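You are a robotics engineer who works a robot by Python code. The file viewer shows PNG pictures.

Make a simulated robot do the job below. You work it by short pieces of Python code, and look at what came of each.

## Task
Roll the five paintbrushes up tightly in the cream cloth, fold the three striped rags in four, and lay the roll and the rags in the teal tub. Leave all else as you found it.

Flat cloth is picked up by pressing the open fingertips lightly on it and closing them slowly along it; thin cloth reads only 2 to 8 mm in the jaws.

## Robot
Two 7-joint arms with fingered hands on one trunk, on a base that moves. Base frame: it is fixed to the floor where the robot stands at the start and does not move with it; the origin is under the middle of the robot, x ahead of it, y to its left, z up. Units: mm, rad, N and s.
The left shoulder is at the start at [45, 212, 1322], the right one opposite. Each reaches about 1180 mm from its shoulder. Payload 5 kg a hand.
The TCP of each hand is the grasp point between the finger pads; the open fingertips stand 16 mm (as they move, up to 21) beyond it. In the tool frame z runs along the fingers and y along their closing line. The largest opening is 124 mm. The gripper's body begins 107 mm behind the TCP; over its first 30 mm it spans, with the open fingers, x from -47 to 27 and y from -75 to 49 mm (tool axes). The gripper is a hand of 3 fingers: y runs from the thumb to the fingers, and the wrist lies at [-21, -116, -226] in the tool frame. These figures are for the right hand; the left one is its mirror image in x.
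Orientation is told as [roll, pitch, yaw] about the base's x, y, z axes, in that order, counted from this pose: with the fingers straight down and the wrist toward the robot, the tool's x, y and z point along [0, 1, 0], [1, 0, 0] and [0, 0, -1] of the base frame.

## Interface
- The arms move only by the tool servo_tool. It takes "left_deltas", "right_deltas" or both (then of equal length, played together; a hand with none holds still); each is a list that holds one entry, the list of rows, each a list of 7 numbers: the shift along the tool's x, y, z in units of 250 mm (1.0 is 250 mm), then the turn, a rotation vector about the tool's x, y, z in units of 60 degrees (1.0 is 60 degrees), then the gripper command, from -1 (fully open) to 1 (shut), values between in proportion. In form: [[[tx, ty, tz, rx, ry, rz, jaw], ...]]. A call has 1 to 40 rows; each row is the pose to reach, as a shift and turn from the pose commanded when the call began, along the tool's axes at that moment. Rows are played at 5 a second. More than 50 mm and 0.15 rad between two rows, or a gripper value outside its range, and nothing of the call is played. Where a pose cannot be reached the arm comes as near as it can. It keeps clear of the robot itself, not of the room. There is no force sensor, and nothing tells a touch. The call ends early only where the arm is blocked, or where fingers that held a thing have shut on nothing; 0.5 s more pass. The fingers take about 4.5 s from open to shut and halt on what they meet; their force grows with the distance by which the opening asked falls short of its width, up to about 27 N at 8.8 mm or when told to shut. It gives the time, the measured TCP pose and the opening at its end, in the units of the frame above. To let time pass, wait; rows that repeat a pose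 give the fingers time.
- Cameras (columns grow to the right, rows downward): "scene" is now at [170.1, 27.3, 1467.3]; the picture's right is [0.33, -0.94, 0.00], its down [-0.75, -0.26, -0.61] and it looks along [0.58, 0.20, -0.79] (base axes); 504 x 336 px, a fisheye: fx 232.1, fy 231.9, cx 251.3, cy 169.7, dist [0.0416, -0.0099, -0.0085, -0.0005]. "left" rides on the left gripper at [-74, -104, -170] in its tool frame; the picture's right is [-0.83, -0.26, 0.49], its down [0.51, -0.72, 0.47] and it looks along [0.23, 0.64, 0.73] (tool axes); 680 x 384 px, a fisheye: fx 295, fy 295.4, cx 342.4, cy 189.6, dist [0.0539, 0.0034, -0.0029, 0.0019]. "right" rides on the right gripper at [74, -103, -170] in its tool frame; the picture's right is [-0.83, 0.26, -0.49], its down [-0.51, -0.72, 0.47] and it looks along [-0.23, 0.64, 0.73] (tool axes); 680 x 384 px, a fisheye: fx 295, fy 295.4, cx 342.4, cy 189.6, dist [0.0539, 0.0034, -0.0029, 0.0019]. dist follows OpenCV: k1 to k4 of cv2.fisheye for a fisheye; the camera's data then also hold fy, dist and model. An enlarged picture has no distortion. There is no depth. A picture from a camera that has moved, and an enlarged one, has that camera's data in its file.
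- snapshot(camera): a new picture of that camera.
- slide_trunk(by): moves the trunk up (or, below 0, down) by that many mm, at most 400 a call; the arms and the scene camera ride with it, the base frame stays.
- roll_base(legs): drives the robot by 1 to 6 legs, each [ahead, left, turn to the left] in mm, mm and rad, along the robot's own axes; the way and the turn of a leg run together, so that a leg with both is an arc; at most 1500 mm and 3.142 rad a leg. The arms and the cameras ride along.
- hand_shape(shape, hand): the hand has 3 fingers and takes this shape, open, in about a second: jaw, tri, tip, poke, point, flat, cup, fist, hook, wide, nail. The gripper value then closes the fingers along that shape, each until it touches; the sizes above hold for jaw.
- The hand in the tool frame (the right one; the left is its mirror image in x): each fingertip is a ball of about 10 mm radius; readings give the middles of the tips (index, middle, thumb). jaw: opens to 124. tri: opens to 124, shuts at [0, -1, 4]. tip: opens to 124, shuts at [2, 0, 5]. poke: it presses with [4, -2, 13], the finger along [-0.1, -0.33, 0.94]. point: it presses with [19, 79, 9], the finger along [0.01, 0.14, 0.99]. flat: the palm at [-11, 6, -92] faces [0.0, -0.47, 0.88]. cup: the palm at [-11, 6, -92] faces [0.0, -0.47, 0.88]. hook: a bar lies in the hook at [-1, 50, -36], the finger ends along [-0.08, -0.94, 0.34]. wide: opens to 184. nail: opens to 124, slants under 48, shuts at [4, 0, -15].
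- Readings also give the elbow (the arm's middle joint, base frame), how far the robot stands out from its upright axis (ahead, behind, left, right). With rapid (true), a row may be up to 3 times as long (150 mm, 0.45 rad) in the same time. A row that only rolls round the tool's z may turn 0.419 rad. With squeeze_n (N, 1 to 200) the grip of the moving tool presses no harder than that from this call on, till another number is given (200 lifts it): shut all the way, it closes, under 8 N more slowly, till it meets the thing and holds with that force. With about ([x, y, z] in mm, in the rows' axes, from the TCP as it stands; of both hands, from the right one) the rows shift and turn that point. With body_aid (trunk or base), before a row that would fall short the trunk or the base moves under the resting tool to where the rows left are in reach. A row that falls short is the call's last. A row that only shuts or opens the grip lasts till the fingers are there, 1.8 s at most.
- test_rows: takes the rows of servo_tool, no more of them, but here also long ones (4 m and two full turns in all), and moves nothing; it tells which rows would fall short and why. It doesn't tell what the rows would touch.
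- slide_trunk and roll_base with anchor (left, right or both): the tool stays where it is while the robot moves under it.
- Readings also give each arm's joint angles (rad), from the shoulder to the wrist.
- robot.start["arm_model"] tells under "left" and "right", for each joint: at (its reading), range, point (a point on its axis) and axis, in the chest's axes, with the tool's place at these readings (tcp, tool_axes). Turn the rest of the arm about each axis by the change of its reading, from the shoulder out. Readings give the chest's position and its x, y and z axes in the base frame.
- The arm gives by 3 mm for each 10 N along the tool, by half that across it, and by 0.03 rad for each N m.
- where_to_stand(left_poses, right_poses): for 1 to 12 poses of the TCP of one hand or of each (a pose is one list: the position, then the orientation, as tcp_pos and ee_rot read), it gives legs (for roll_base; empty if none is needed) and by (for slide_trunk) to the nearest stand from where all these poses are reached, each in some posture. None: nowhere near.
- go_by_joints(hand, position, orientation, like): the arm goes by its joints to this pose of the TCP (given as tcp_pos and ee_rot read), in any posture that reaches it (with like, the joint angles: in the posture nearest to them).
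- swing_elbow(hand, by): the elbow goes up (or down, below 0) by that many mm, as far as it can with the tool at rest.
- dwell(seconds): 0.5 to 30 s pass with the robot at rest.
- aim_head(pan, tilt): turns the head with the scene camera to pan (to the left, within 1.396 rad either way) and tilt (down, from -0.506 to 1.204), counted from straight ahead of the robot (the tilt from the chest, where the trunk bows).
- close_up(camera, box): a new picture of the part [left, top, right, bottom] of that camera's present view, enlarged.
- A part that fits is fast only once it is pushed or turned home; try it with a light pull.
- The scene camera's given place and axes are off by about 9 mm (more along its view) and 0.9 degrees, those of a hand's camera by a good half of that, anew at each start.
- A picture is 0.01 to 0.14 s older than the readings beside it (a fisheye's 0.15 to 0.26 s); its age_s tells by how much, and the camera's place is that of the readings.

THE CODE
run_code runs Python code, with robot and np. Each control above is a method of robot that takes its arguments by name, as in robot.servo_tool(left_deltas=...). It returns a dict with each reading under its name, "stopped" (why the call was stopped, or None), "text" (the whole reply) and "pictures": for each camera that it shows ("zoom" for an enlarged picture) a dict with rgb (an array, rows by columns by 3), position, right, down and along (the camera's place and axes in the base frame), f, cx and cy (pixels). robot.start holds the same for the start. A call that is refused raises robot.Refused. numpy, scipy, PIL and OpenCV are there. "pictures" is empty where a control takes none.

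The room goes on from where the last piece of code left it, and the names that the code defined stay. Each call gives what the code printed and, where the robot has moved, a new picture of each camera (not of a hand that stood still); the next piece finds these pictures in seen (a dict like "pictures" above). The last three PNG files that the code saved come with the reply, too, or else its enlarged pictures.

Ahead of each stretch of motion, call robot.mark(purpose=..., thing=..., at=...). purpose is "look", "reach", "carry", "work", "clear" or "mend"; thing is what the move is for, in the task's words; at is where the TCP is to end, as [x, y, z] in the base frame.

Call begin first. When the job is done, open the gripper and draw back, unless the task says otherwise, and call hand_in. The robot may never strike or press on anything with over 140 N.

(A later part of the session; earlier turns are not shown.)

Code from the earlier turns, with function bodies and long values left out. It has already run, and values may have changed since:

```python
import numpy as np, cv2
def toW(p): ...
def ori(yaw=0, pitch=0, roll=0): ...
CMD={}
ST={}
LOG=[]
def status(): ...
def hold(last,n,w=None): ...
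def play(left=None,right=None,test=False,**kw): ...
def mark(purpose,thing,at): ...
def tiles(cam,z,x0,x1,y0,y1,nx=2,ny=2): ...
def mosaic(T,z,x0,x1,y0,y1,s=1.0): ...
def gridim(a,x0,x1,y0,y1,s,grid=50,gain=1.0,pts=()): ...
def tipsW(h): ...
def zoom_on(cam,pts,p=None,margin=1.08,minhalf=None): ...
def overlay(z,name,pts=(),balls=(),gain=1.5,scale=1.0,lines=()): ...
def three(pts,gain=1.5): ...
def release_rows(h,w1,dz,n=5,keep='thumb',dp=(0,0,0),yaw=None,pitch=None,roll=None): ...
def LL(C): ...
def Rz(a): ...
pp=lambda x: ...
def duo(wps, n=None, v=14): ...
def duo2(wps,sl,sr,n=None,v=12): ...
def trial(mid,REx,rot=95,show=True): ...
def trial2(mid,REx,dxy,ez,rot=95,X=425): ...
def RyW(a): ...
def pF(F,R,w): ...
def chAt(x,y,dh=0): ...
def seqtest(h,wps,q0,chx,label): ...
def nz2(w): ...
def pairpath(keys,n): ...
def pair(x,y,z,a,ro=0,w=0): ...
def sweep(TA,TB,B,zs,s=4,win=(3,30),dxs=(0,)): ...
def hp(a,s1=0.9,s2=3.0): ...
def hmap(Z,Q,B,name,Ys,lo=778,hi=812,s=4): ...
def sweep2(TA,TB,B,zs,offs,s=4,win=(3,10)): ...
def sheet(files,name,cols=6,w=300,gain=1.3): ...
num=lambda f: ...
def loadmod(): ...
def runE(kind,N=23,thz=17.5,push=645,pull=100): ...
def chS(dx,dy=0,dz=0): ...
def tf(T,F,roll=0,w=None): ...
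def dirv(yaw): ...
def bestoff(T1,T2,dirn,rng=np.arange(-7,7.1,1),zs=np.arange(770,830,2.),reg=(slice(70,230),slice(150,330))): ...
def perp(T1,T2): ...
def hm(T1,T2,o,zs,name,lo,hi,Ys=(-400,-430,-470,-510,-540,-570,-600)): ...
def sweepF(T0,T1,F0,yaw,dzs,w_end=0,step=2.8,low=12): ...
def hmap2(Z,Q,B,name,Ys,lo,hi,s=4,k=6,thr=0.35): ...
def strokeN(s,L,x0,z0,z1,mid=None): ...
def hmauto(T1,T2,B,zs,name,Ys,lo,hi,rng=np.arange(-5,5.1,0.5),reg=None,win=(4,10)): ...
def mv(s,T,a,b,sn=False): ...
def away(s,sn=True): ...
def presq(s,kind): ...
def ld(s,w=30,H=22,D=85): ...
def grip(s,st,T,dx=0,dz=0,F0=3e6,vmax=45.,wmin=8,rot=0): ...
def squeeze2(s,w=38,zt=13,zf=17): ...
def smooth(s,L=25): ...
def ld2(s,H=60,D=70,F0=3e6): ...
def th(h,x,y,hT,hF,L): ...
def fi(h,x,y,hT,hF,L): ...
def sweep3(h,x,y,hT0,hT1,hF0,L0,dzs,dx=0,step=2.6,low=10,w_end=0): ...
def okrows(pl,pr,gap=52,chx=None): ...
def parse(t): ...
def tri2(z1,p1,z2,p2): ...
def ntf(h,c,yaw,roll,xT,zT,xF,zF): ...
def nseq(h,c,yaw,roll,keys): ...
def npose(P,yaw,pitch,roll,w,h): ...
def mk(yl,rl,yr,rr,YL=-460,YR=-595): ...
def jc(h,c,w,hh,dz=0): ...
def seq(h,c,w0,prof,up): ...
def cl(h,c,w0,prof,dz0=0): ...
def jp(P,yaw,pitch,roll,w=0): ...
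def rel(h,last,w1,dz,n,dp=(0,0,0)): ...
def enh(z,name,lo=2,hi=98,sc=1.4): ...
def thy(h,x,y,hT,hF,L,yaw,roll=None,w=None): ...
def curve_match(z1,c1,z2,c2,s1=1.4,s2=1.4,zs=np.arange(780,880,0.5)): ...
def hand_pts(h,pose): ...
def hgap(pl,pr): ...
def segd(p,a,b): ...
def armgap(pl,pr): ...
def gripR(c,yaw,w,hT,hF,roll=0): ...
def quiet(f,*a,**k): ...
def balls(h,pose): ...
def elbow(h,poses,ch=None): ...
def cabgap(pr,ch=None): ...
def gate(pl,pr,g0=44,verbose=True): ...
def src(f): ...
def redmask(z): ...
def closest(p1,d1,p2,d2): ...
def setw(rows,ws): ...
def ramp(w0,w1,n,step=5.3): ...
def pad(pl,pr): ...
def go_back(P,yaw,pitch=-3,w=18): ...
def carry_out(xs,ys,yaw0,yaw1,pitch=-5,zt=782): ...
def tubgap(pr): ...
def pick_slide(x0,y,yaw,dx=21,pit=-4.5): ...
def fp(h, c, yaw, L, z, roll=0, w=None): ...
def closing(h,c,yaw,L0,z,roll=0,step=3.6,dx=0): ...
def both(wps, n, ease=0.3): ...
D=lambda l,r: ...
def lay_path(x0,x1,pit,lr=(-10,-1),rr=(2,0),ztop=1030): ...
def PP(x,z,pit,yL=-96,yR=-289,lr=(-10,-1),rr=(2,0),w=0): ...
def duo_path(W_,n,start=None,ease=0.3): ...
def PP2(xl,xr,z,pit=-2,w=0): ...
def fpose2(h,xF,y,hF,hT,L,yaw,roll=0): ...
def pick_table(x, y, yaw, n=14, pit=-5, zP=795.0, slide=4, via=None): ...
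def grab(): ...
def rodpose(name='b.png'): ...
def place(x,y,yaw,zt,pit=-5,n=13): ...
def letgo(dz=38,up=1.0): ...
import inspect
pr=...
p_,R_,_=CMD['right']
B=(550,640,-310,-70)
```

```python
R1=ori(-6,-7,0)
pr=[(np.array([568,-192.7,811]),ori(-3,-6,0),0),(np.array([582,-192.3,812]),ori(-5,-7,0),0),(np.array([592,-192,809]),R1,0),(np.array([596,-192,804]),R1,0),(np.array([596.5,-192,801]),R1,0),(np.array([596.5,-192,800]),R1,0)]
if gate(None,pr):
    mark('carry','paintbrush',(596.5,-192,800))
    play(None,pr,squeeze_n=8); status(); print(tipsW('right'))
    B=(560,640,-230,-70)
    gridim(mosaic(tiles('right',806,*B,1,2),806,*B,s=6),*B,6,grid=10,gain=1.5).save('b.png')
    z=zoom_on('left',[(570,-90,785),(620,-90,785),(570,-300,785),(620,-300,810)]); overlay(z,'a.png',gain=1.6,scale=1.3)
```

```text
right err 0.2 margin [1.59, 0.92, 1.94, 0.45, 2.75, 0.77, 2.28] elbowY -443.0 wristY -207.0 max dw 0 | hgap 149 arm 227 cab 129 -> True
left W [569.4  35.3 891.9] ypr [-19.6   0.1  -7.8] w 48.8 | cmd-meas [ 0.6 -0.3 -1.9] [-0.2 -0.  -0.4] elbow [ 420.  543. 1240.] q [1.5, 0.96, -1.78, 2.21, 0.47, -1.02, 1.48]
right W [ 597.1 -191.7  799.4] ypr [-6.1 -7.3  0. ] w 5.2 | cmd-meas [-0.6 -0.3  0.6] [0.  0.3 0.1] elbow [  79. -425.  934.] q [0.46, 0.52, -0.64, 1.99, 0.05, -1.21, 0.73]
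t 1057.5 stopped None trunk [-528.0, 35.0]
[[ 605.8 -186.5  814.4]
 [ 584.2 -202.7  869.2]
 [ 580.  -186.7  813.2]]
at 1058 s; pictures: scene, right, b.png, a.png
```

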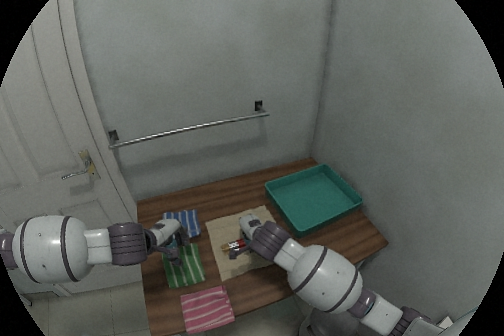

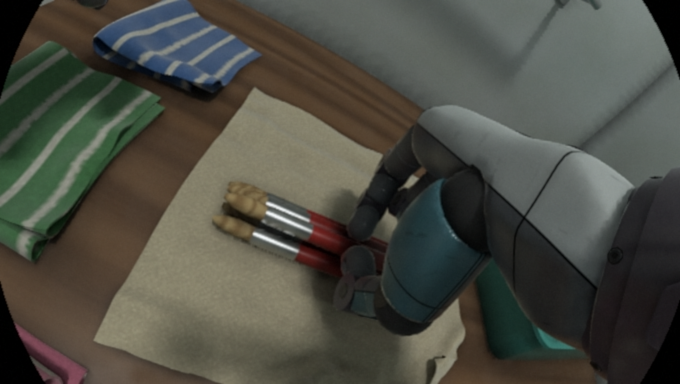

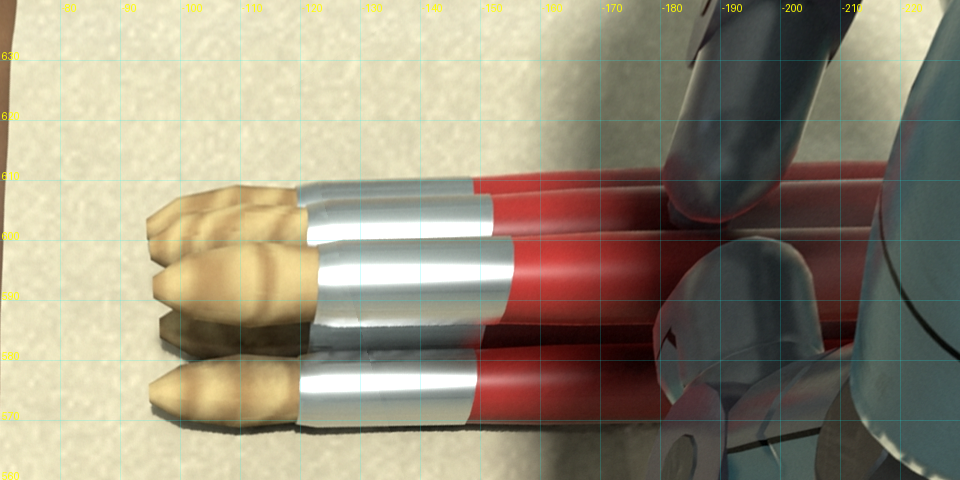

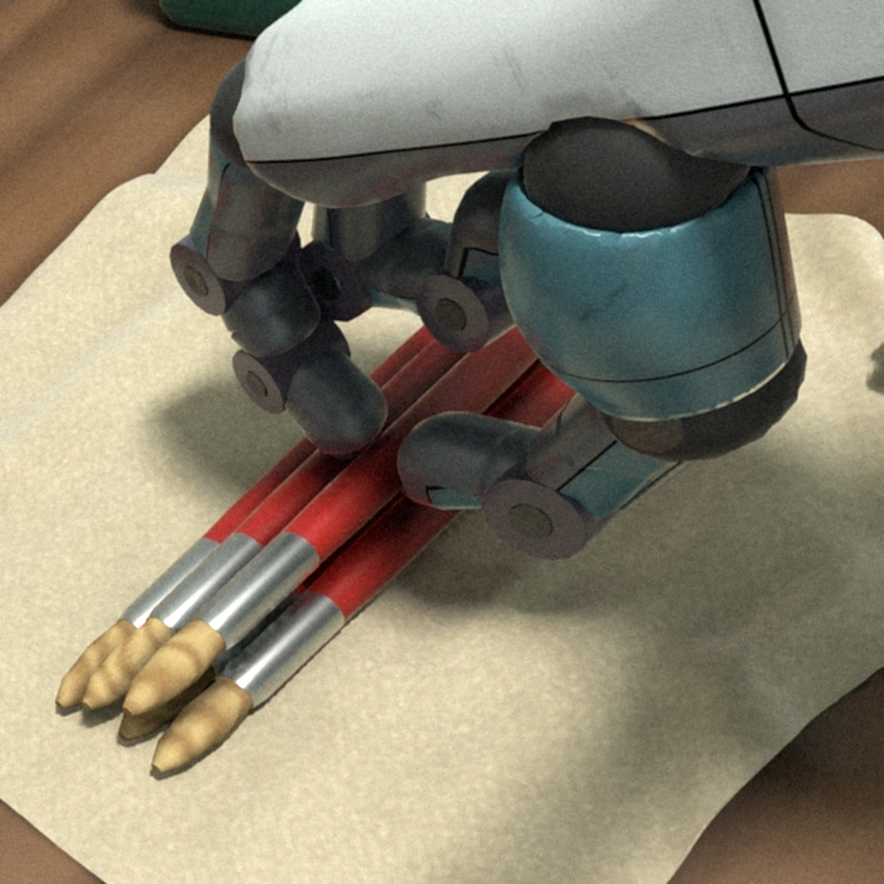

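```python
mark('clear','paintbrush',(590,-192,830))
p_,R_,_=CMD['right']
pr=[(p_+[-0.5,0,0],R_,8),(p_+[-2,0,0.5],R_,13),(p_+[-3,0,3],R_,17),(p_+[-3,0,11],R_,18),(p_+[-3,0,21],R_,18),(p_+[-3,0,30],R_,18)]
play(None,pr,squeeze_n=8); status()
B=(550,640,-300,-70)
gridim(mosaic(tiles('right',790,*B,1,2),790,*B,s=4.4),*B,4.4,grid=10,gain=1.5).save('b.png')
z=zoom_on('left',[(570,-90,785),(620,-90,785),(570,-200,785),(620,-200,810)]); overlay(z,'a.png',gain=1.4,scale=1.3)
gridim(mosaic(tiles('left',790,*B,1,2),790,*B,s=4.4),*B,4.4,grid=10,gain=1.4).save('c.png')
```

```text
left W [569.4  35.3 892. ] ypr [-19.6   0.1  -7.8] w 48.8 | cmd-meas [ 0.6 -0.3 -2. ] [-0.2 -0.  -0.4] elbow [ 420.  543. 1240.] q [1.5, 0.96, -1.78, 2.21, 0.47, -1.02, 1.48]
right W [ 594.  -191.8  829.9] ypr [-6.1 -7.4  0. ] w 18.3 | cmd-meas [-0.5 -0.2  0.1] [0.  0.4 0.1] elbow [  84. -429.  938.] q [0.48, 0.53, -0.62, 2.05, 0.08, -1.27, 0.72]
t 1059.1 stopped None trunk [-528.0, 35.0]
at 1059 s; pictures: scene, right, b.png, a.png, c.png
```

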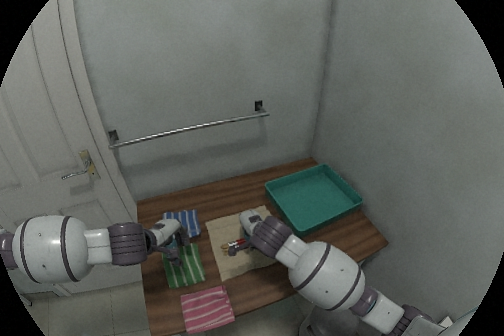

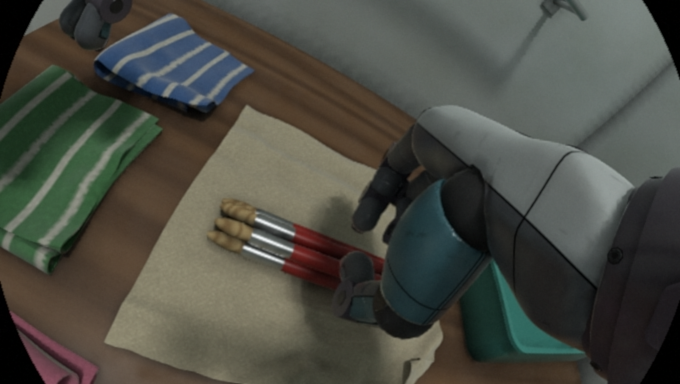

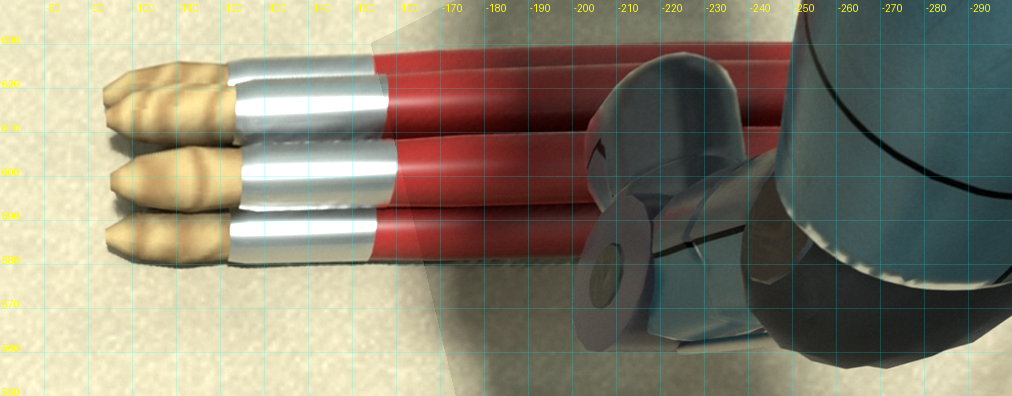

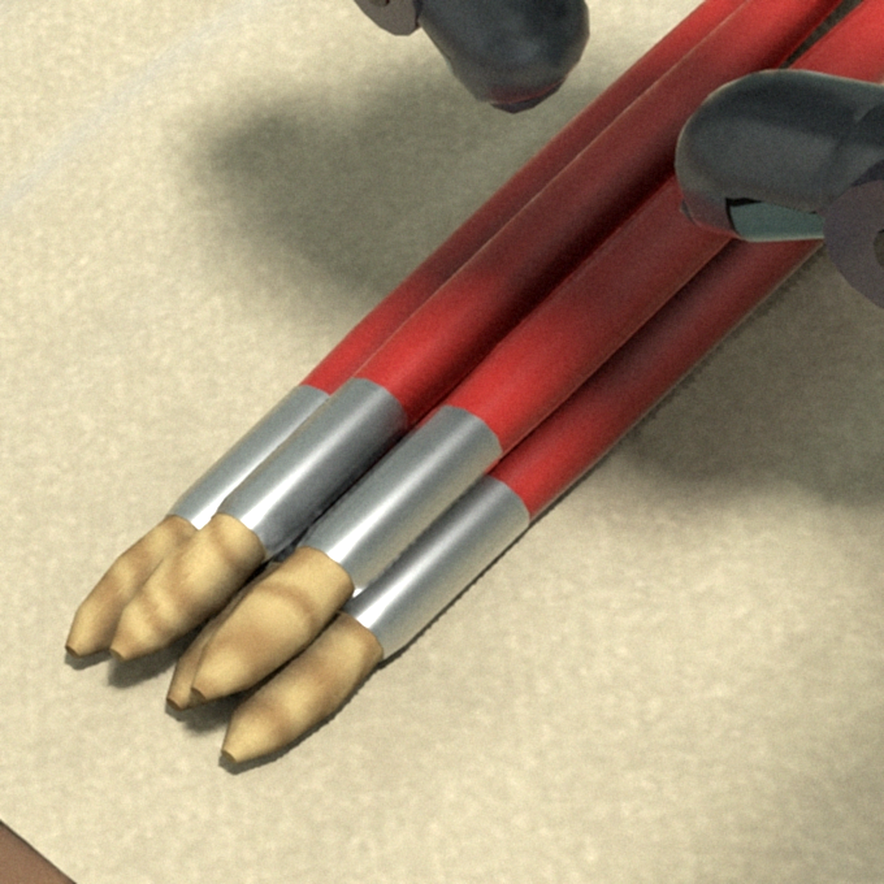

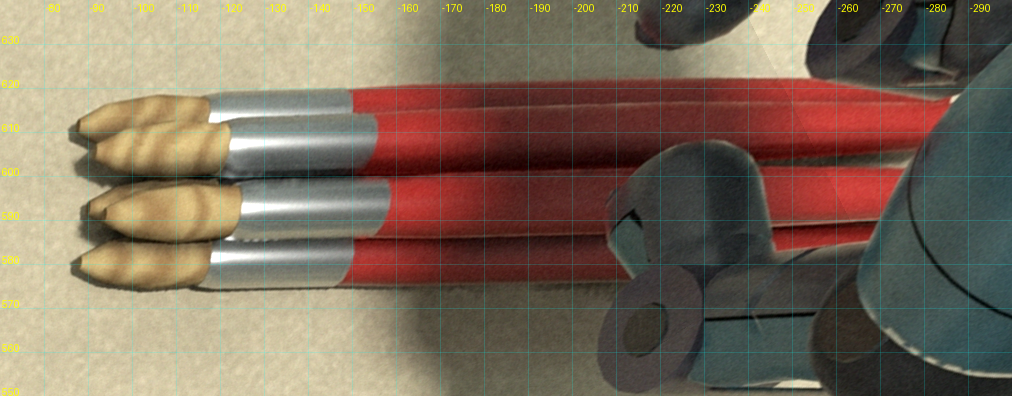

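```python
import os
L=sorted(os.listdir('.')); print(len(L),L[:80])
print(type(LOG),len(LOG)); print(LOG[-1] if len(str(LOG[-1]))<600 else str(LOG[-1])[:600])
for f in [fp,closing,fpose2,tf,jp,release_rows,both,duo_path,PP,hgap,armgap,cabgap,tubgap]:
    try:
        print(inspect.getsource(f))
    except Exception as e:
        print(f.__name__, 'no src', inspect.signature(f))
B=(460,780,-350,-40)
gridim(mosaic(tiles('left',782,*B,2,2),782,*B,s=3.2),*B,3.2,grid=20,gain=1.4).save('a.png')
gridim(mosaic(tiles('right',784,*B,2,2),784,*B,s=3.2),*B,3.2,grid=20,gain=1.4).save('b.png')
```

```text
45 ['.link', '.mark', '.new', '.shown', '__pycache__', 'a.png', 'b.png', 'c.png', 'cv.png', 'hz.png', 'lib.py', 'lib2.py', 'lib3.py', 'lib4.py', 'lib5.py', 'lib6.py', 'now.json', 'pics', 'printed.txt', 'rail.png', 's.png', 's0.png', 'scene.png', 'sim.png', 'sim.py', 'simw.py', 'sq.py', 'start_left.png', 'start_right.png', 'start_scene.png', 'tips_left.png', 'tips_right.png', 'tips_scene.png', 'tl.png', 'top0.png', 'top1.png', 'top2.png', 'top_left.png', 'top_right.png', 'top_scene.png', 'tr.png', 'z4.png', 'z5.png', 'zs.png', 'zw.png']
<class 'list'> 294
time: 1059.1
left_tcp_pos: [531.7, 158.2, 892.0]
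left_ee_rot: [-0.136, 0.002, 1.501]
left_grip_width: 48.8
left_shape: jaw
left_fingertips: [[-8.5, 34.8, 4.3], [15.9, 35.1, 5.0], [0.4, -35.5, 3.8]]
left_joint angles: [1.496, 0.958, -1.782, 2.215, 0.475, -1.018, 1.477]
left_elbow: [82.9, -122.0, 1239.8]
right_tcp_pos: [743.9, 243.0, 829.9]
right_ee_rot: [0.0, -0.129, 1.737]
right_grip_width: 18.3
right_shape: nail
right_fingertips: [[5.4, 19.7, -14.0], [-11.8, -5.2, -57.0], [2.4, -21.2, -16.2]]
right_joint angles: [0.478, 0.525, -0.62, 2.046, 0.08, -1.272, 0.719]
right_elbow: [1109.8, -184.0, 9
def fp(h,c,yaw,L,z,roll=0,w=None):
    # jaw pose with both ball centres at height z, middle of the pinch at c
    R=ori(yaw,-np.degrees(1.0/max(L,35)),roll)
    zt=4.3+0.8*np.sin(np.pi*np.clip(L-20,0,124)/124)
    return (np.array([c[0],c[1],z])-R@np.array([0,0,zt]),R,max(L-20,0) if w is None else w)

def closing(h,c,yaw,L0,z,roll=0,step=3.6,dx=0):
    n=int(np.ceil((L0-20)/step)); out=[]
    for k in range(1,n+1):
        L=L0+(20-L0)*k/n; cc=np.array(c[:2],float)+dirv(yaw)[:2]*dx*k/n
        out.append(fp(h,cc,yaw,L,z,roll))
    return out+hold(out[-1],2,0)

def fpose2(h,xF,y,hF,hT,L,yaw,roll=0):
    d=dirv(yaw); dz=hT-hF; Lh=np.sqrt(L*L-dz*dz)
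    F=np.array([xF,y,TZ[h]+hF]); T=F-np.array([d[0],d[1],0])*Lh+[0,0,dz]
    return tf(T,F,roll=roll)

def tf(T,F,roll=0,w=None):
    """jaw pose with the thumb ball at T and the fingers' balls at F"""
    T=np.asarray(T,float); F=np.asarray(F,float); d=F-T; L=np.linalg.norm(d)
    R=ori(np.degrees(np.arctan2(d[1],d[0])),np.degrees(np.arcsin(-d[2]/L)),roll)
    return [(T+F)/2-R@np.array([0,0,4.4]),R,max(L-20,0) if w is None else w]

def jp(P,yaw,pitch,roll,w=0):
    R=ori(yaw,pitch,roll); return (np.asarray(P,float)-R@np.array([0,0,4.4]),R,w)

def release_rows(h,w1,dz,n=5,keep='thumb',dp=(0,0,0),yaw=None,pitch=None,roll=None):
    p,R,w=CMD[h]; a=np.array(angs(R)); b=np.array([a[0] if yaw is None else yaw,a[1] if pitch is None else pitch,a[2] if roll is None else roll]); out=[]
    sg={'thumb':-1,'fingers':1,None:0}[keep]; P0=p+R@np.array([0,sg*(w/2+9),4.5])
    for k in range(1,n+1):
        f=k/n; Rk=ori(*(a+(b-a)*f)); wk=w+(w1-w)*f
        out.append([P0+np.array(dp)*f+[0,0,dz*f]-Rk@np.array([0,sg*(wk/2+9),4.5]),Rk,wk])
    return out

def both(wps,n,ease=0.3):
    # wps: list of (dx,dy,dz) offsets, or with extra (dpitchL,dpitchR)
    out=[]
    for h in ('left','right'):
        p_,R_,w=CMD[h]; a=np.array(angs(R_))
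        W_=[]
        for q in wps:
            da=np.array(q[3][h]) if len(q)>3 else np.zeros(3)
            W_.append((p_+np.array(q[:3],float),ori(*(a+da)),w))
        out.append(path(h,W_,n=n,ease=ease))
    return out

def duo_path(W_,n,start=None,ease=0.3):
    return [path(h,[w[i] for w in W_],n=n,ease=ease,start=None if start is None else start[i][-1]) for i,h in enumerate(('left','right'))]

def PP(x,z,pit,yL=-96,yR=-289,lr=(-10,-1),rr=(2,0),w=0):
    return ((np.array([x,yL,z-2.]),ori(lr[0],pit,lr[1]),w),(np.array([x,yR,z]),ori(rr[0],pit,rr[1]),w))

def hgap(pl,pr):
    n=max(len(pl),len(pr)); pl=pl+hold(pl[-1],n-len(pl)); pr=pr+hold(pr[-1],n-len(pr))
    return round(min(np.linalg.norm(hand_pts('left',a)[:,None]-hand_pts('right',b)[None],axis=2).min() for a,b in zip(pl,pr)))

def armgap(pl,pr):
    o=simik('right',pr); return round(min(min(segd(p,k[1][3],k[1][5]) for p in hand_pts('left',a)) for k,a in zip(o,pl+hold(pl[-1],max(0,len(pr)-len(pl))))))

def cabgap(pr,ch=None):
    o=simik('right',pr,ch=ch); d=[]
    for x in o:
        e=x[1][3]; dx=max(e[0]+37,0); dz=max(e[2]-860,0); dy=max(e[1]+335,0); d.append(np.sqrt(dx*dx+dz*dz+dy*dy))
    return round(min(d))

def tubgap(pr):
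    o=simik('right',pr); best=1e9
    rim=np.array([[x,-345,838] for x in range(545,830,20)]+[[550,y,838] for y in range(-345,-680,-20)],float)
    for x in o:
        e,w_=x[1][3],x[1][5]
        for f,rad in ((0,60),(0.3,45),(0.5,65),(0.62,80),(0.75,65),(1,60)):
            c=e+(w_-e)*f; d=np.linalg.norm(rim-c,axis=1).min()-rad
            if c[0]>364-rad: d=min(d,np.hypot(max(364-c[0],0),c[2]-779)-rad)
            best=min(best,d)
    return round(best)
at 1059 s; pictures: a.png, b.png
```

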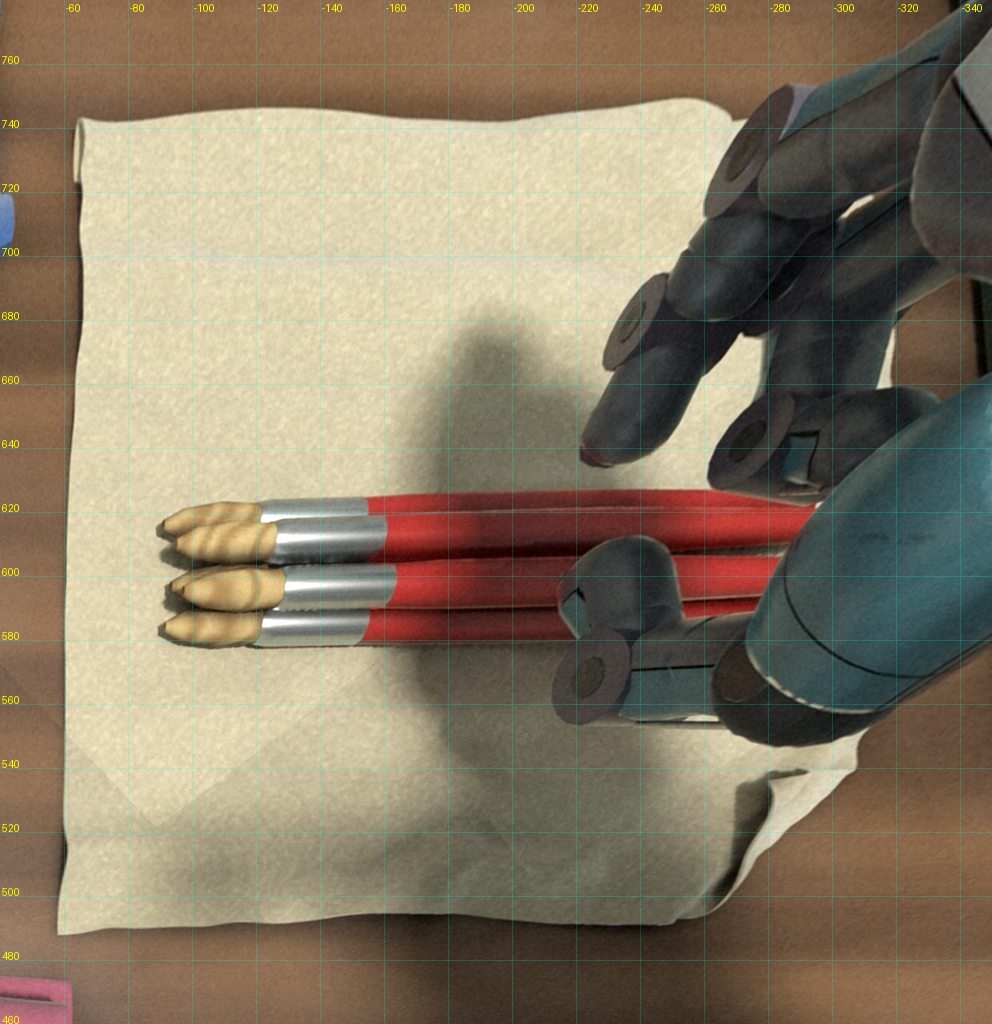

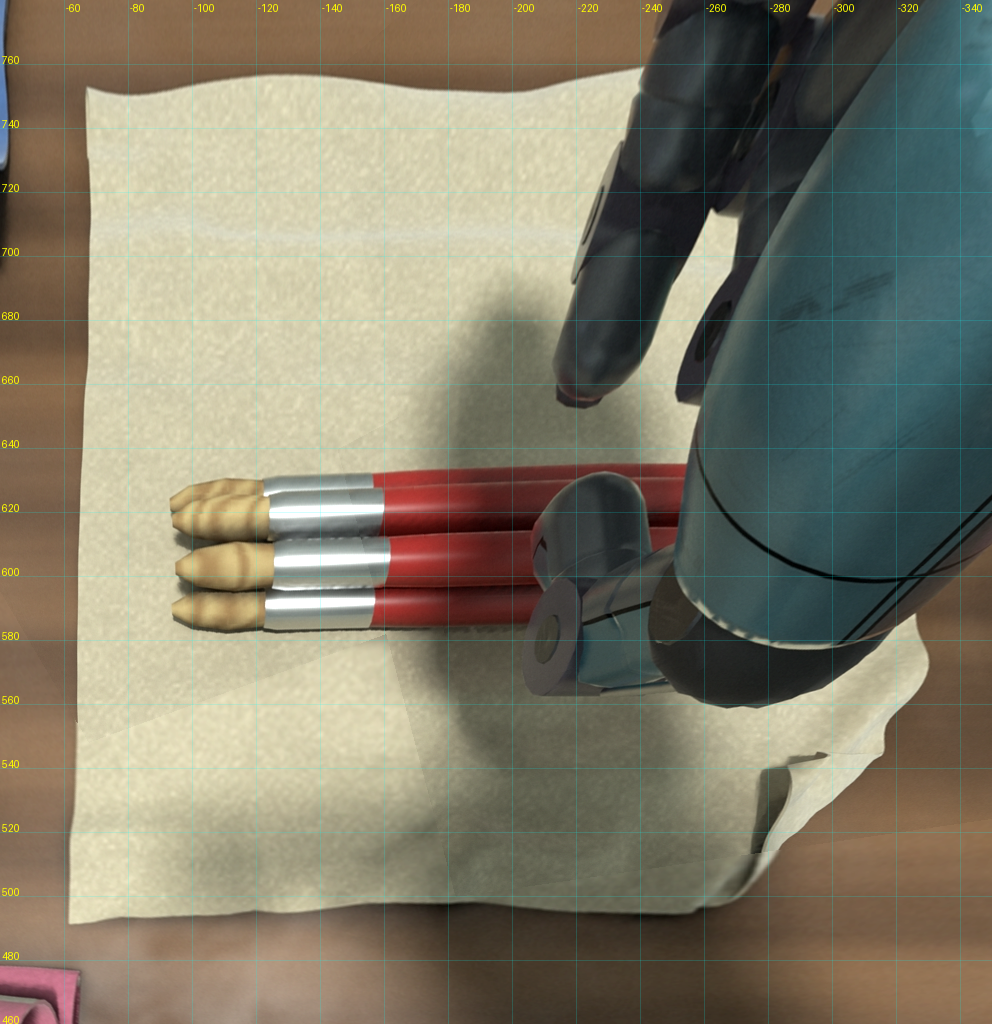

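```python
pts=[(485,-250,780),(485,-330,780),(580,-250,780),(580,-335,810)]
three(pts,gain=1.5)
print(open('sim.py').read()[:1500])
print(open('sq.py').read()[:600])
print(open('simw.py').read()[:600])
```

```text
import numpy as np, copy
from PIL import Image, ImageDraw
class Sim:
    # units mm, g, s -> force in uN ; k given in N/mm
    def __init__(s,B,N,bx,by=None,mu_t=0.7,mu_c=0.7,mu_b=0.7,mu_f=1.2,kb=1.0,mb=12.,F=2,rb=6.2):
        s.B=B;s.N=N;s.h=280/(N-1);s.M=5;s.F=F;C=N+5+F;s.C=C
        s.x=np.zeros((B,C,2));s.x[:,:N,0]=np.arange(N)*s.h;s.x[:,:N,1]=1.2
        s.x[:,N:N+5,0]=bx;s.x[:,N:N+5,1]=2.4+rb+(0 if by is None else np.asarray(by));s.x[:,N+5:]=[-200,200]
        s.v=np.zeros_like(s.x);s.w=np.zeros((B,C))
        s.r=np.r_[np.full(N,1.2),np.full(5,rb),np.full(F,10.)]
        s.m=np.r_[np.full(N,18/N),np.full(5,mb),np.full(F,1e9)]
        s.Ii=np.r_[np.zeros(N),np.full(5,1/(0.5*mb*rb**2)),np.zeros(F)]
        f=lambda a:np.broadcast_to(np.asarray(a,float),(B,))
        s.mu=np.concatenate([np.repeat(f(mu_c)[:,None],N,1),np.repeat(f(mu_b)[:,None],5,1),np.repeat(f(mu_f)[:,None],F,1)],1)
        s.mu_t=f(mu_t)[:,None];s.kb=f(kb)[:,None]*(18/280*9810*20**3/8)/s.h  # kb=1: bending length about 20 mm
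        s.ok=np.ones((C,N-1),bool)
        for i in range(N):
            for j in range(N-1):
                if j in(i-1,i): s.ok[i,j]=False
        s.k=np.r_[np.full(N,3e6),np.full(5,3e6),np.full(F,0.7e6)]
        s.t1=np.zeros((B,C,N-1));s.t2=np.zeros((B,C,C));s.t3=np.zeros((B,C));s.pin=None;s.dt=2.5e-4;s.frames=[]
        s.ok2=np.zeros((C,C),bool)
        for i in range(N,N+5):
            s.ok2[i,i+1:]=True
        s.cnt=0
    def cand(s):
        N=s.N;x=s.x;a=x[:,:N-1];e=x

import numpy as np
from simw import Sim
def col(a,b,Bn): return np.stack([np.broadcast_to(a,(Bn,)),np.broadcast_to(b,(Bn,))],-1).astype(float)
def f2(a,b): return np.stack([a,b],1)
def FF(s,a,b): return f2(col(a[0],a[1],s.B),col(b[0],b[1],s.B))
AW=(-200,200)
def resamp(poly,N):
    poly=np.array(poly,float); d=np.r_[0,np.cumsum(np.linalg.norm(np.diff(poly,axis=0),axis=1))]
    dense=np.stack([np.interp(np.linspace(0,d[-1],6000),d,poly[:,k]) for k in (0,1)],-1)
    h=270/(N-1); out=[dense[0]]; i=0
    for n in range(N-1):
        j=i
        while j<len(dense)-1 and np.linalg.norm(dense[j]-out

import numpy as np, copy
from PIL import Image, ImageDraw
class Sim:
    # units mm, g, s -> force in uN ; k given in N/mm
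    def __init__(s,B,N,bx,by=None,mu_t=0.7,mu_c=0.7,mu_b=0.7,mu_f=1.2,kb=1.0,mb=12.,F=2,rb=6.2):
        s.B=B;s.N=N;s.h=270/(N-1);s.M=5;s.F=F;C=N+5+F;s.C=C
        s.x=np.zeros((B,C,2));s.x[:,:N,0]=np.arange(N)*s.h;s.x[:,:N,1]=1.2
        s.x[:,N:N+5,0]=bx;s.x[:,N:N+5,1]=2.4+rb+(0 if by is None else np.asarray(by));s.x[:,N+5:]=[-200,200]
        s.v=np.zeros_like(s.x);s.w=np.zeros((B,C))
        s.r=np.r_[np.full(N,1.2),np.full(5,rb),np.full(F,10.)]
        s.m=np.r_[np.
at 1059 s; pictures: a.png, b.png, c.png
```

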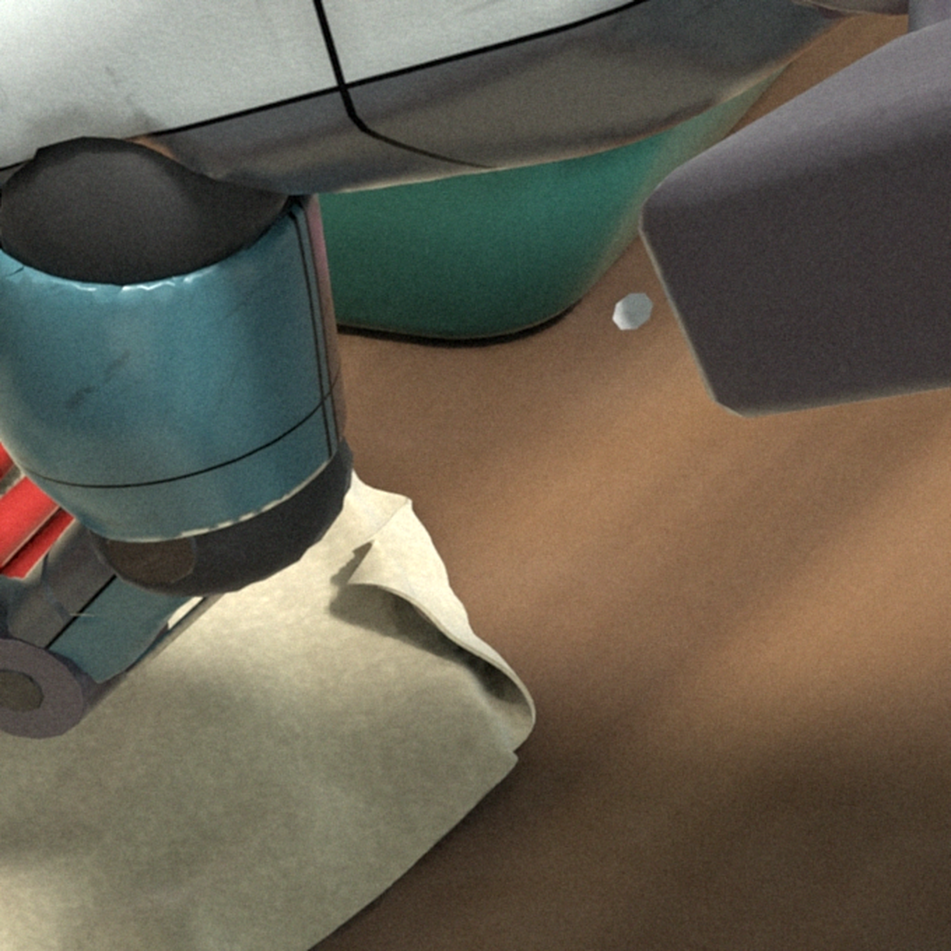

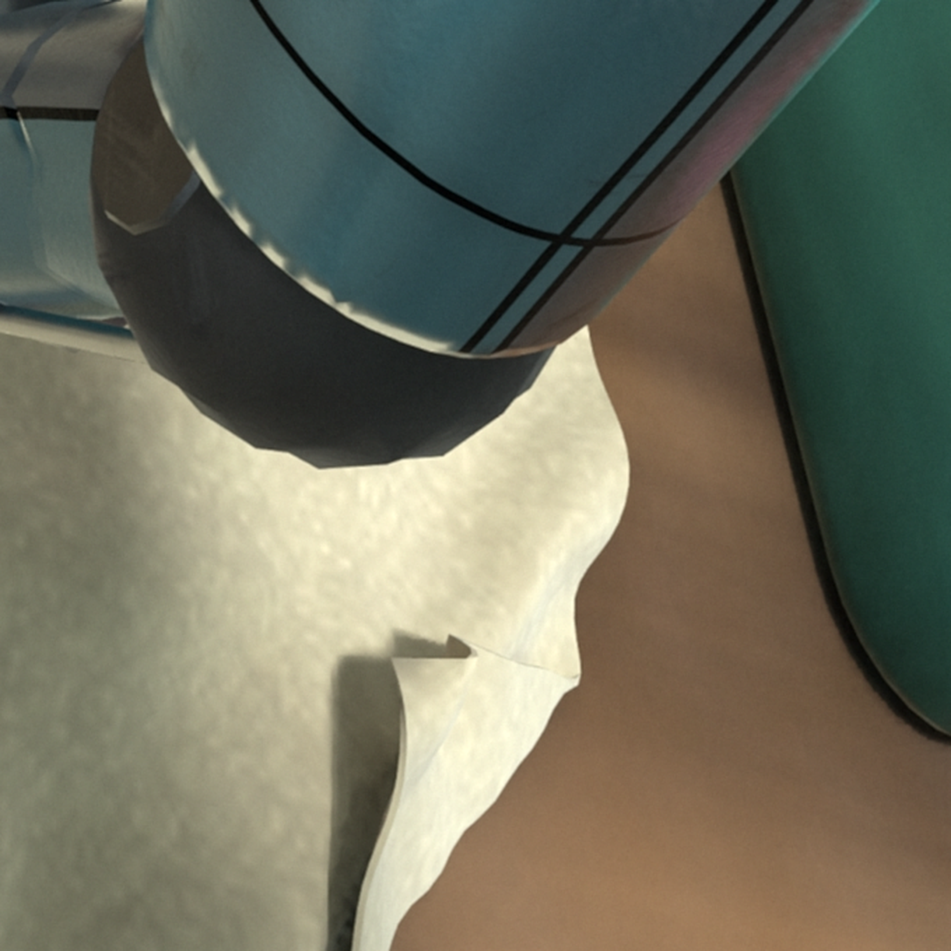

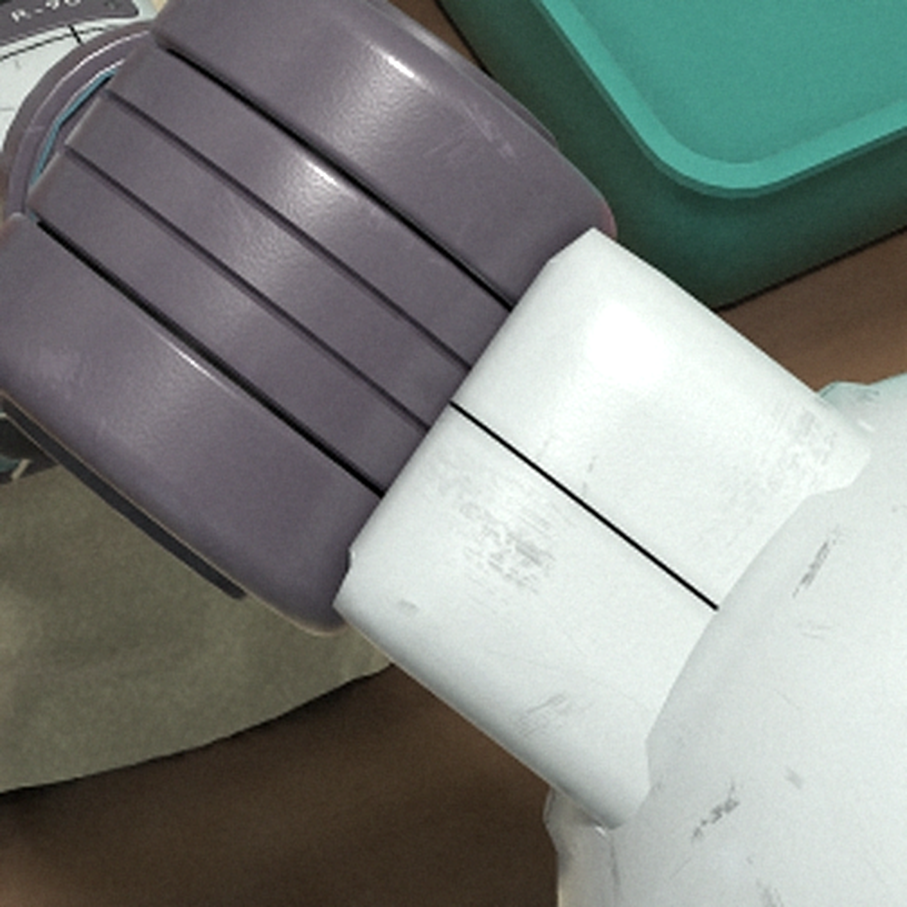

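```python
import re
def parse(txt):
    d={}
    for ln in txt.split('\n'):
        if ': ' in ln:
            k,v=ln.split(': ',1)
            try: d[k]=eval(v,{}, {})
            except Exception: d[k]=v
    return d
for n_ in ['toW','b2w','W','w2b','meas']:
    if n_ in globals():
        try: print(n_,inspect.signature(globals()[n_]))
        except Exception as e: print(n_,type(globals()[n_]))
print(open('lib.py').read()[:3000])
```

```text
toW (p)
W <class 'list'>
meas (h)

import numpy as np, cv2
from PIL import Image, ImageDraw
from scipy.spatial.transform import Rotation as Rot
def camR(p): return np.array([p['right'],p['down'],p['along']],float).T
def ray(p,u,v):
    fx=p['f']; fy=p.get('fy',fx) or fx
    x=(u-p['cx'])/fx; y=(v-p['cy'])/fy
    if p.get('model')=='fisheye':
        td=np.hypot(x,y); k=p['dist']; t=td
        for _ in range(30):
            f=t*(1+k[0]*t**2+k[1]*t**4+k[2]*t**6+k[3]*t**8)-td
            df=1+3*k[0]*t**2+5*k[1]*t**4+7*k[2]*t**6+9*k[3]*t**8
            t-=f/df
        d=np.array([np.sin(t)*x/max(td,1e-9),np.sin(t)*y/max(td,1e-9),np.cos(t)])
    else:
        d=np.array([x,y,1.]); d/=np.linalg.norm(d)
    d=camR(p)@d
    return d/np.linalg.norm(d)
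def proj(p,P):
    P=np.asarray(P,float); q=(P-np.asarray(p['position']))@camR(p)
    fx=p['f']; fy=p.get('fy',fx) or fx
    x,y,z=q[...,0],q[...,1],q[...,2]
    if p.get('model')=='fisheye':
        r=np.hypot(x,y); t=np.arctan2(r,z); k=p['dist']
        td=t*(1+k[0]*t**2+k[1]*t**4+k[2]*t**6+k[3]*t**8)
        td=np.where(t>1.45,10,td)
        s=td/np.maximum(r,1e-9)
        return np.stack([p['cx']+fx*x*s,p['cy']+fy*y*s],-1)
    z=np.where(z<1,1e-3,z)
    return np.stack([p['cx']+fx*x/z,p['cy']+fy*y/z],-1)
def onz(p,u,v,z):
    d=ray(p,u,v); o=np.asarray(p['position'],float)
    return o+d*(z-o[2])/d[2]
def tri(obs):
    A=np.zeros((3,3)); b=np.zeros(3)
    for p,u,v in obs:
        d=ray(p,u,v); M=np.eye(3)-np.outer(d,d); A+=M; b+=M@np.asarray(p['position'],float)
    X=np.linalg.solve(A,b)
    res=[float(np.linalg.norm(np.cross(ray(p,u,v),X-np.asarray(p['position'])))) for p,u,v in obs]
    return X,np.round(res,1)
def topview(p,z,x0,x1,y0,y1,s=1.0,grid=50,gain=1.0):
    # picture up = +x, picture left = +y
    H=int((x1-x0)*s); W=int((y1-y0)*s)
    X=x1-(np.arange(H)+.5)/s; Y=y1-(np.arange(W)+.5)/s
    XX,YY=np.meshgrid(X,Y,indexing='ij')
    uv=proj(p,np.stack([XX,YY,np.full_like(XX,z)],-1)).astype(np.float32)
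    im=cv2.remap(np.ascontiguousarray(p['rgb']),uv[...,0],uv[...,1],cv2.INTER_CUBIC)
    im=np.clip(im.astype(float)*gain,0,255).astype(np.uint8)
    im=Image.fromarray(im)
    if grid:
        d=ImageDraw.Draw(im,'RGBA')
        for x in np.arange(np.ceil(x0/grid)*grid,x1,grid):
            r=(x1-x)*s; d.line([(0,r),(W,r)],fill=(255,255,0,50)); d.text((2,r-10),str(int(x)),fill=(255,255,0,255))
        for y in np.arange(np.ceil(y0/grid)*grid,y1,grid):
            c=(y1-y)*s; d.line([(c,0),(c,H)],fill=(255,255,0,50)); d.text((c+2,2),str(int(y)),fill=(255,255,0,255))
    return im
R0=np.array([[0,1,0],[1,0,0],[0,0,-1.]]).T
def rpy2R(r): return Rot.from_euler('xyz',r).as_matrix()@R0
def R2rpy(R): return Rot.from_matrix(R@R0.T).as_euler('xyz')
at 1059 s; pictures: none, as the robot has not moved
```

```python
out=[]
for i,t in enumerate(LOG):
    d=parse(t)
    if 'left_tcp_pos' not in d: continue
    s='%3d t%6.1f'%(i,d['time'])
    for h in ('left','right'):
        p=toW(np.array(d[h+'_tcp_pos'])); r=np.degrees(d[h+'_ee_rot'])
        s+=' | %s %4.0f %4.0f %4.0f r%4.0f p%4.0f y%4.0f w%5.1f'%(d.get(h+'_shape','')[:3],*p,r[0],r[1],r[2]-105.6,d[h+'_grip_width'])
    out.append(s)
print('\n'.join(out[135:215]))
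```

```text
4.4 | nai  763 -116  781 r -11 p  -1 y -16 w 27.8 | nai  742 -249  782 r   5 p  -1 y  -0 w 29.5
139 t 511.2 | nai  764 -116  846 r -11 p  -1 y -16 w 27.0 | nai  741 -248  849 r   5 p  -1 y  -0 w 29.2
140 t 525.9 | nai  672 -432  864 r -17 p  -1 y  -8 w 23.2 | nai  668 -565  866 r  -1 p  -1 y   8 w 25.3
141 t 530.7 | nai  675 -305  905 r -15 p  -1 y  -8 w 55.0 | jaw  703 -485  852 r  -0 p  22 y  -9 w 71.2
142 t 537.9 | jaw  713 -407  830 r   0 p   8 y -21 w 30.0 | jaw  698 -577  832 r  -0 p   7 y   0 w 29.7
143 t 539.7 | jaw  717 -407  807 r   0 p   9 y -21 w 40.4 | jaw  706 -577  814 r   0 p  18 y   0 w 37.6
144 t 542.4 | jaw  704 -402  807 r   0 p  10 y -21 w  8.8 | jaw  693 -577  812 r  -0 p  17 y  -0 w 11.4
145 t 546.5 | jaw  696 -399  828 r   0 p  10 y -21 w  0.0 | jaw  686 -577  830 r  -0 p   7 y  -0 w  4.2
146 t 549.0 | jaw  632 -404  878 r   0 p   5 y -21 w  0.0 | jaw  620 -582  879 r   0 p   5 y   0 w  4.2
147 t 560.1 | jaw  580 -404  861 r   0 p   5 y -21 w  0.0 | jaw  575 -583  863 r   0 p   5 y   0 w  4.2
148 t 565.1 | jaw  628 -409  842 r   0 p  10 y -21 w  0.0 | jaw  629 -587  844 r  -0 p  10 y   0 w  4.2
149 t 568.2 | jaw  687 -409  821 r   0 p  12 y -21 w  0.0 | jaw  691 -588  823 r  -0 p  12 y   0 w  4.2
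150 t 572.5 | jaw  659 -441  829 r  -5 p   0 y -22 w 65.8 | jaw  662 -567  832 r   3 p   0 y   5 w 73.3
151 t 577.2 | jaw  754 -448  811 r  -5 p -11 y -22 w 94.0 | jaw  761 -568  812 r   3 p  -9 y   5 w 90.8
152 t 581.4 | jaw  781 -433  827 r  -5 p  13 y -22 w 44.5 | jaw  794 -563  831 r   3 p  16 y   5 w 40.4
153 t 586.9 | jaw  785 -418  808 r  -5 p  15 y -22 w 12.2 | jaw  794 -566  811 r   3 p  17 y   5 w 13.9
154 t 591.1 | jaw  795 -420  824 r  -5 p  12 y -22 w 38.5 | jaw  788 -567  826 r   3 p  12 y   5 w  8.8
155 t 593.8 | jaw  791 -424  836 r  -5 p   8 y -22 w 39.9 | jaw  763 -569  843 r   3 p   6 y   5 w  4.2
156 t 598.5 | jaw  783 -421  829 r  -5 p   9 y -22 w 42.9 | jaw  742 -570  844 r   3 p   6 y   5 w  4.2
157 t 600.8 | jaw  774 -423  834 r  -5 p   8 y -22 w 38.2 | jaw  681 -574  836 r   2 p   2 y   4 w  4.2
158 t 602.7 | jaw  724 -449  851 r  -9 p  -3 y -20 w 56.2 | jaw  680 -574  836 r   2 p   2 y   4 w  4.2
159 t 604.3 | nai  725 -448  828 r  -9 p  -3 y -20 w 82.0 | jaw  681 -574  836 r   2 p   2 y   4 w  4.2
160 t 607.3 | nai  727 -449  790 r  -9 p  -3 y -20 w 55.0 | jaw  680 -574  836 r   2 p   2 y   4 w  4.2
161 t 610.3 | nai  731 -451  783 r  -9 p  -1 y -20 w 30.4 | jaw  680 -574  836 r   2 p   2 y   4 w  4.2
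162 t 612.1 | nai  731 -450  784 r  -9 p  -1 y -20 w 29.7 | jaw  722 -577  827 r   2 p   2 y  -2 w  4.2
163 t 618.7 | nai  731 -450  784 r  -9 p  -1 y -20 w 25.6 | jaw  762 -574  813 r   2 p   2 y  -2 w  2.9
164 t 626.3 | nai  731 -450  784 r  -9 p  -1 y -20 w 19.6 | jaw  727 -580  850 r   3 p  -2 y  -3 w 52.0
165 t 630.5 | nai  731 -450  784 r  -9 p  -1 y -20 w 18.8 | nai  727 -579  825 r   3 p  -2 y  -3 w 47.1
166 t 634.6 | nai  731 -450  784 r  -9 p  -1 y -20 w 18.8 | nai  723 -579  804 r   3 p  -2 y  -3 w 48.8
167 t 636.2 | nai  731 -451  783 r -11 p  -1 y -19 w 34.8 | nai  717 -579  807 r   3 p  -2 y  -3 w 51.3
168 t 639.9 | nai  731 -450  782 r -11 p  -1 y -20 w 28.9 | nai  706 -578  786 r   4 p   1 y  -5 w 48.4
169 t 643.2 | nai  730 -450  782 r -11 p  -1 y -20 w 28.9 | nai  711 -579  786 r   4 p   0 y  -5 w 32.2
170 t 645.7 | nai  673 -445  783 r -11 p   0 y -18 w 28.6 | nai  662 -574  786 r   4 p  -0 y  -3 w 31.5
171 t 648.2 | nai  722 -444  817 r -11 p   8 y -18 w 24.4 | nai  710 -575  818 r   4 p   9 y  -3 w 24.3
172 t 649.5 | nai  743 -468  854 r -15 p  11 y -29 w 45.3 | nai  735 -597  856 r  -1 p  15 y  -4 w 44.5
173 t 656.0 | jaw  748 -469  839 r -15 p  11 y -29 w 33.4 | jaw  736 -597  840 r  -1 p  15 y  -4 w 28.6
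174 t 660.5 | jaw  730 -465  813 r -15 p  12 y -30 w  0.0 | jaw  722 -596  810 r  -1 p   9 y  -4 w  3.3
175 t 670.8 | jaw  694 -443  804 r  -9 p   0 y -20 w 50.9 | jaw  685 -577  811 r   3 p   1 y  -3 w 52.0
176 t 676.5 | jaw  695 -443  818 r  -9 p   0 y -20 w  0.0 | jaw  686 -577  814 r   3 p   0 y  -3 w 15.6
177 t 684.6 | jaw  695 -444  806 r  -9 p   0 y -20 w 54.1 | jaw  685 -577  815 r   3 p   0 y  -3 w  7.9
178 t 689.5 | jaw  696 -444  810 r  -9 p   0 y -20 w 16.6 | jaw  685 -577  814 r   3 p   0 y  -3 w  7.8
179 t 692.4 | jaw  699 -444  839 r  -9 p   0 y -20 w  4.3 | jaw  689 -577  844 r   3 p   0 y  -3 w  7.8
180 t 695.0 | jaw  758 -447  847 r  -9 p   0 y -20 w  4.6 | jaw  750 -578  849 r   3 p  -0 y  -3 w  7.8
181 t 696.7 | jaw  752 -451  877 r  -9 p   0 y -20 w  4.6 | jaw  744 -582  880 r   3 p  -0 y  -3 w  7.8
182 t 701.8 | jaw  685 -452  822 r  -9 p -12 y -20 w  1.1 | jaw  680 -583  824 r   3 p -12 y  -3 w  7.6
183 t 704.4 | jaw  622 -449  832 r  -9 p   0 y -20 w  1.1 | jaw  616 -581  833 r   3 p   0 y  -3 w  7.6
184 t 708.2 | jaw  701 -424  890 r  -8 p   8 y -22 w 44.1 | jaw  771 -578  884 r   2 p  14 y  -2 w 44.9
185 t 711.5 | jaw  691 -404  890 r  -8 p   4 y -22 w 44.2 | jaw  682 -563  804 r   0 p  -1 y   4 w 58.5
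186 t 714.2 | jaw  691 -404  890 r  -8 p   4 y -22 w 44.2 | jaw  699 -562  803 r  -0 p   0 y   4 w 94.5
187 t 717.6 | jaw  671 -440  816 r  -9 p -19 y -20 w 50.5 | jaw  700 -562  804 r  -0 p   0 y   4 w 92.8
188 t 720.3 | jaw  661 -432  809 r  -9 p -13 y  -8 w 21.3 | jaw  699 -562  803 r  -0 p   0 y   4 w 93.0
189 t 721.8 | jaw  655 -431  809 r  -9 p -19 y  -8 w 13.0 | jaw  699 -562  803 r  -0 p   0 y   4 w 93.0
190 t 724.7 | jaw  655 -431  811 r  -9 p -12 y  -8 w  3.4 | jaw  699 -561  803 r  -0 p   0 y   4 w 92.7
191 t 727.6 | jaw  625 -440  854 r  -9 p  -4 y -16 w  2.4 | jaw  700 -562  806 r  -0 p   3 y   4 w 91.3
192 t 730.5 | jaw  648 -434  828 r  -9 p  -8 y -12 w 10.8 | jaw  700 -562  807 r  -0 p   3 y   4 w 91.0
193 t 733.6 | jaw  648 -430  824 r  -9 p  -6 y -12 w  0.6 | jaw  700 -562  807 r  -0 p   3 y   4 w 91.0
194 t 735.6 | jaw  630 -437  848 r  -9 p  -4 y -15 w  0.8 | jaw  700 -562  807 r  -0 p   3 y   4 w 91.2
195 t 740.3 | jaw  630 -437  848 r  -9 p  -4 y -15 w  0.8 | jaw  635 -576  825 r   1 p   8 y   2 w 23.6
196 t 744.0 | jaw  630 -437  848 r  -9 p  -4 y -15 w  0.8 | jaw  627 -577  809 r   1 p  17 y   2 w 10.2
197 t 747.3 | jaw  630 -436  848 r  -9 p  -4 y -15 w  0.8 | jaw  637 -577  808 r   1 p   2 y   2 w  6.5
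198 t 748.8 | jaw  630 -437  848 r  -9 p  -4 y -15 w  0.8 | jaw  633 -576  820 r   1 p   0 y   2 w  4.3
199 t 751.9 | jaw  596 -439  872 r  -9 p  -4 y -17 w  0.8 | jaw  603 -575  856 r   2 p   0 y   1 w  0.0
200 t 757.1 | jaw  736 -427  868 r  -9 p  -2 y -20 w  0.8 | jaw  745 -575  872 r   2 p   0 y  -0 w 34.6
201 t 762.2 | jaw  541 -426  909 r  -9 p  -4 y -24 w  0.8 | jaw  745 -575  872 r   2 p   0 y  -0 w 34.6
202 t 765.6 | jaw  525 -417  866 r -20 p -15 y -40 w  0.8 | jaw  725 -479  840 r   2 p   4 y  32 w 23.6
203 t 770.2 | jaw  526 -417  866 r -20 p -15 y -40 w  0.8 | jaw  724 -476  804 r   1 p   1 y  38 w  4.2
204 t 774.3 | jaw  573 -431  865 r -15 p  -8 y -32 w  0.8 | jaw  810 -498  806 r   1 p   0 y  18 w  0.8
205 t 777.4 | jaw  573 -424  866 r -22 p -14 y -40 w  0.9 | jaw  751 -495  859 r   1 p  16 y  27 w  0.0
206 t 781.2 | jaw  564 -417  862 r -25 p -20 y -45 w  0.9 | jaw  695 -498  824 r   1 p  22 y  27 w  0.0
207 t 784.9 | jaw  564 -417  862 r -25 p -20 y -45 w  0.9 | jaw  707 -492  849 r   1 p  14 y  20 w 53.1
208 t 789.7 | jaw  563 -417  862 r -25 p -20 y -45 w  1.1 | jaw  709 -503  808 r   6 p   3 y  18 w 44.1
209 t 793.8 | jaw  630 -428  862 r -19 p -12 y -36 w  1.1 | jaw  787 -510  814 r   3 p   3 y   1 w 34.0
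210 t 802.1 | jaw  579 -409  862 r -26 p -19 y -46 w  1.1 | jaw  719 -565  818 r   3 p -14 y   0 w102.9
211 t 807.3 | jaw  579 -409  862 r -26 p -19 y -46 w  1.1 | jaw  648 -535  810 r   3 p  -5 y   6 w 55.4
212 t 812.9 | jaw  579 -409  862 r -26 p -19 y -46 w  1.1 | jaw  621 -539  814 r   3 p  -7 y   6 w  2.2
213 t 814.6 | jaw  579 -409  862 r -26 p -19 y -46 w  1.1 | jaw  623 -542  840 r   3 p  -3 y   5 w  2.7
214 t 819.5 | jaw  611 -404  909 r  -9 p   0 y -22 w 25.3 | jaw  682 -611  872 r -10 p   4 y  -8 w 39.1
at 1059 s; pictures: none, as the robot has not moved
```

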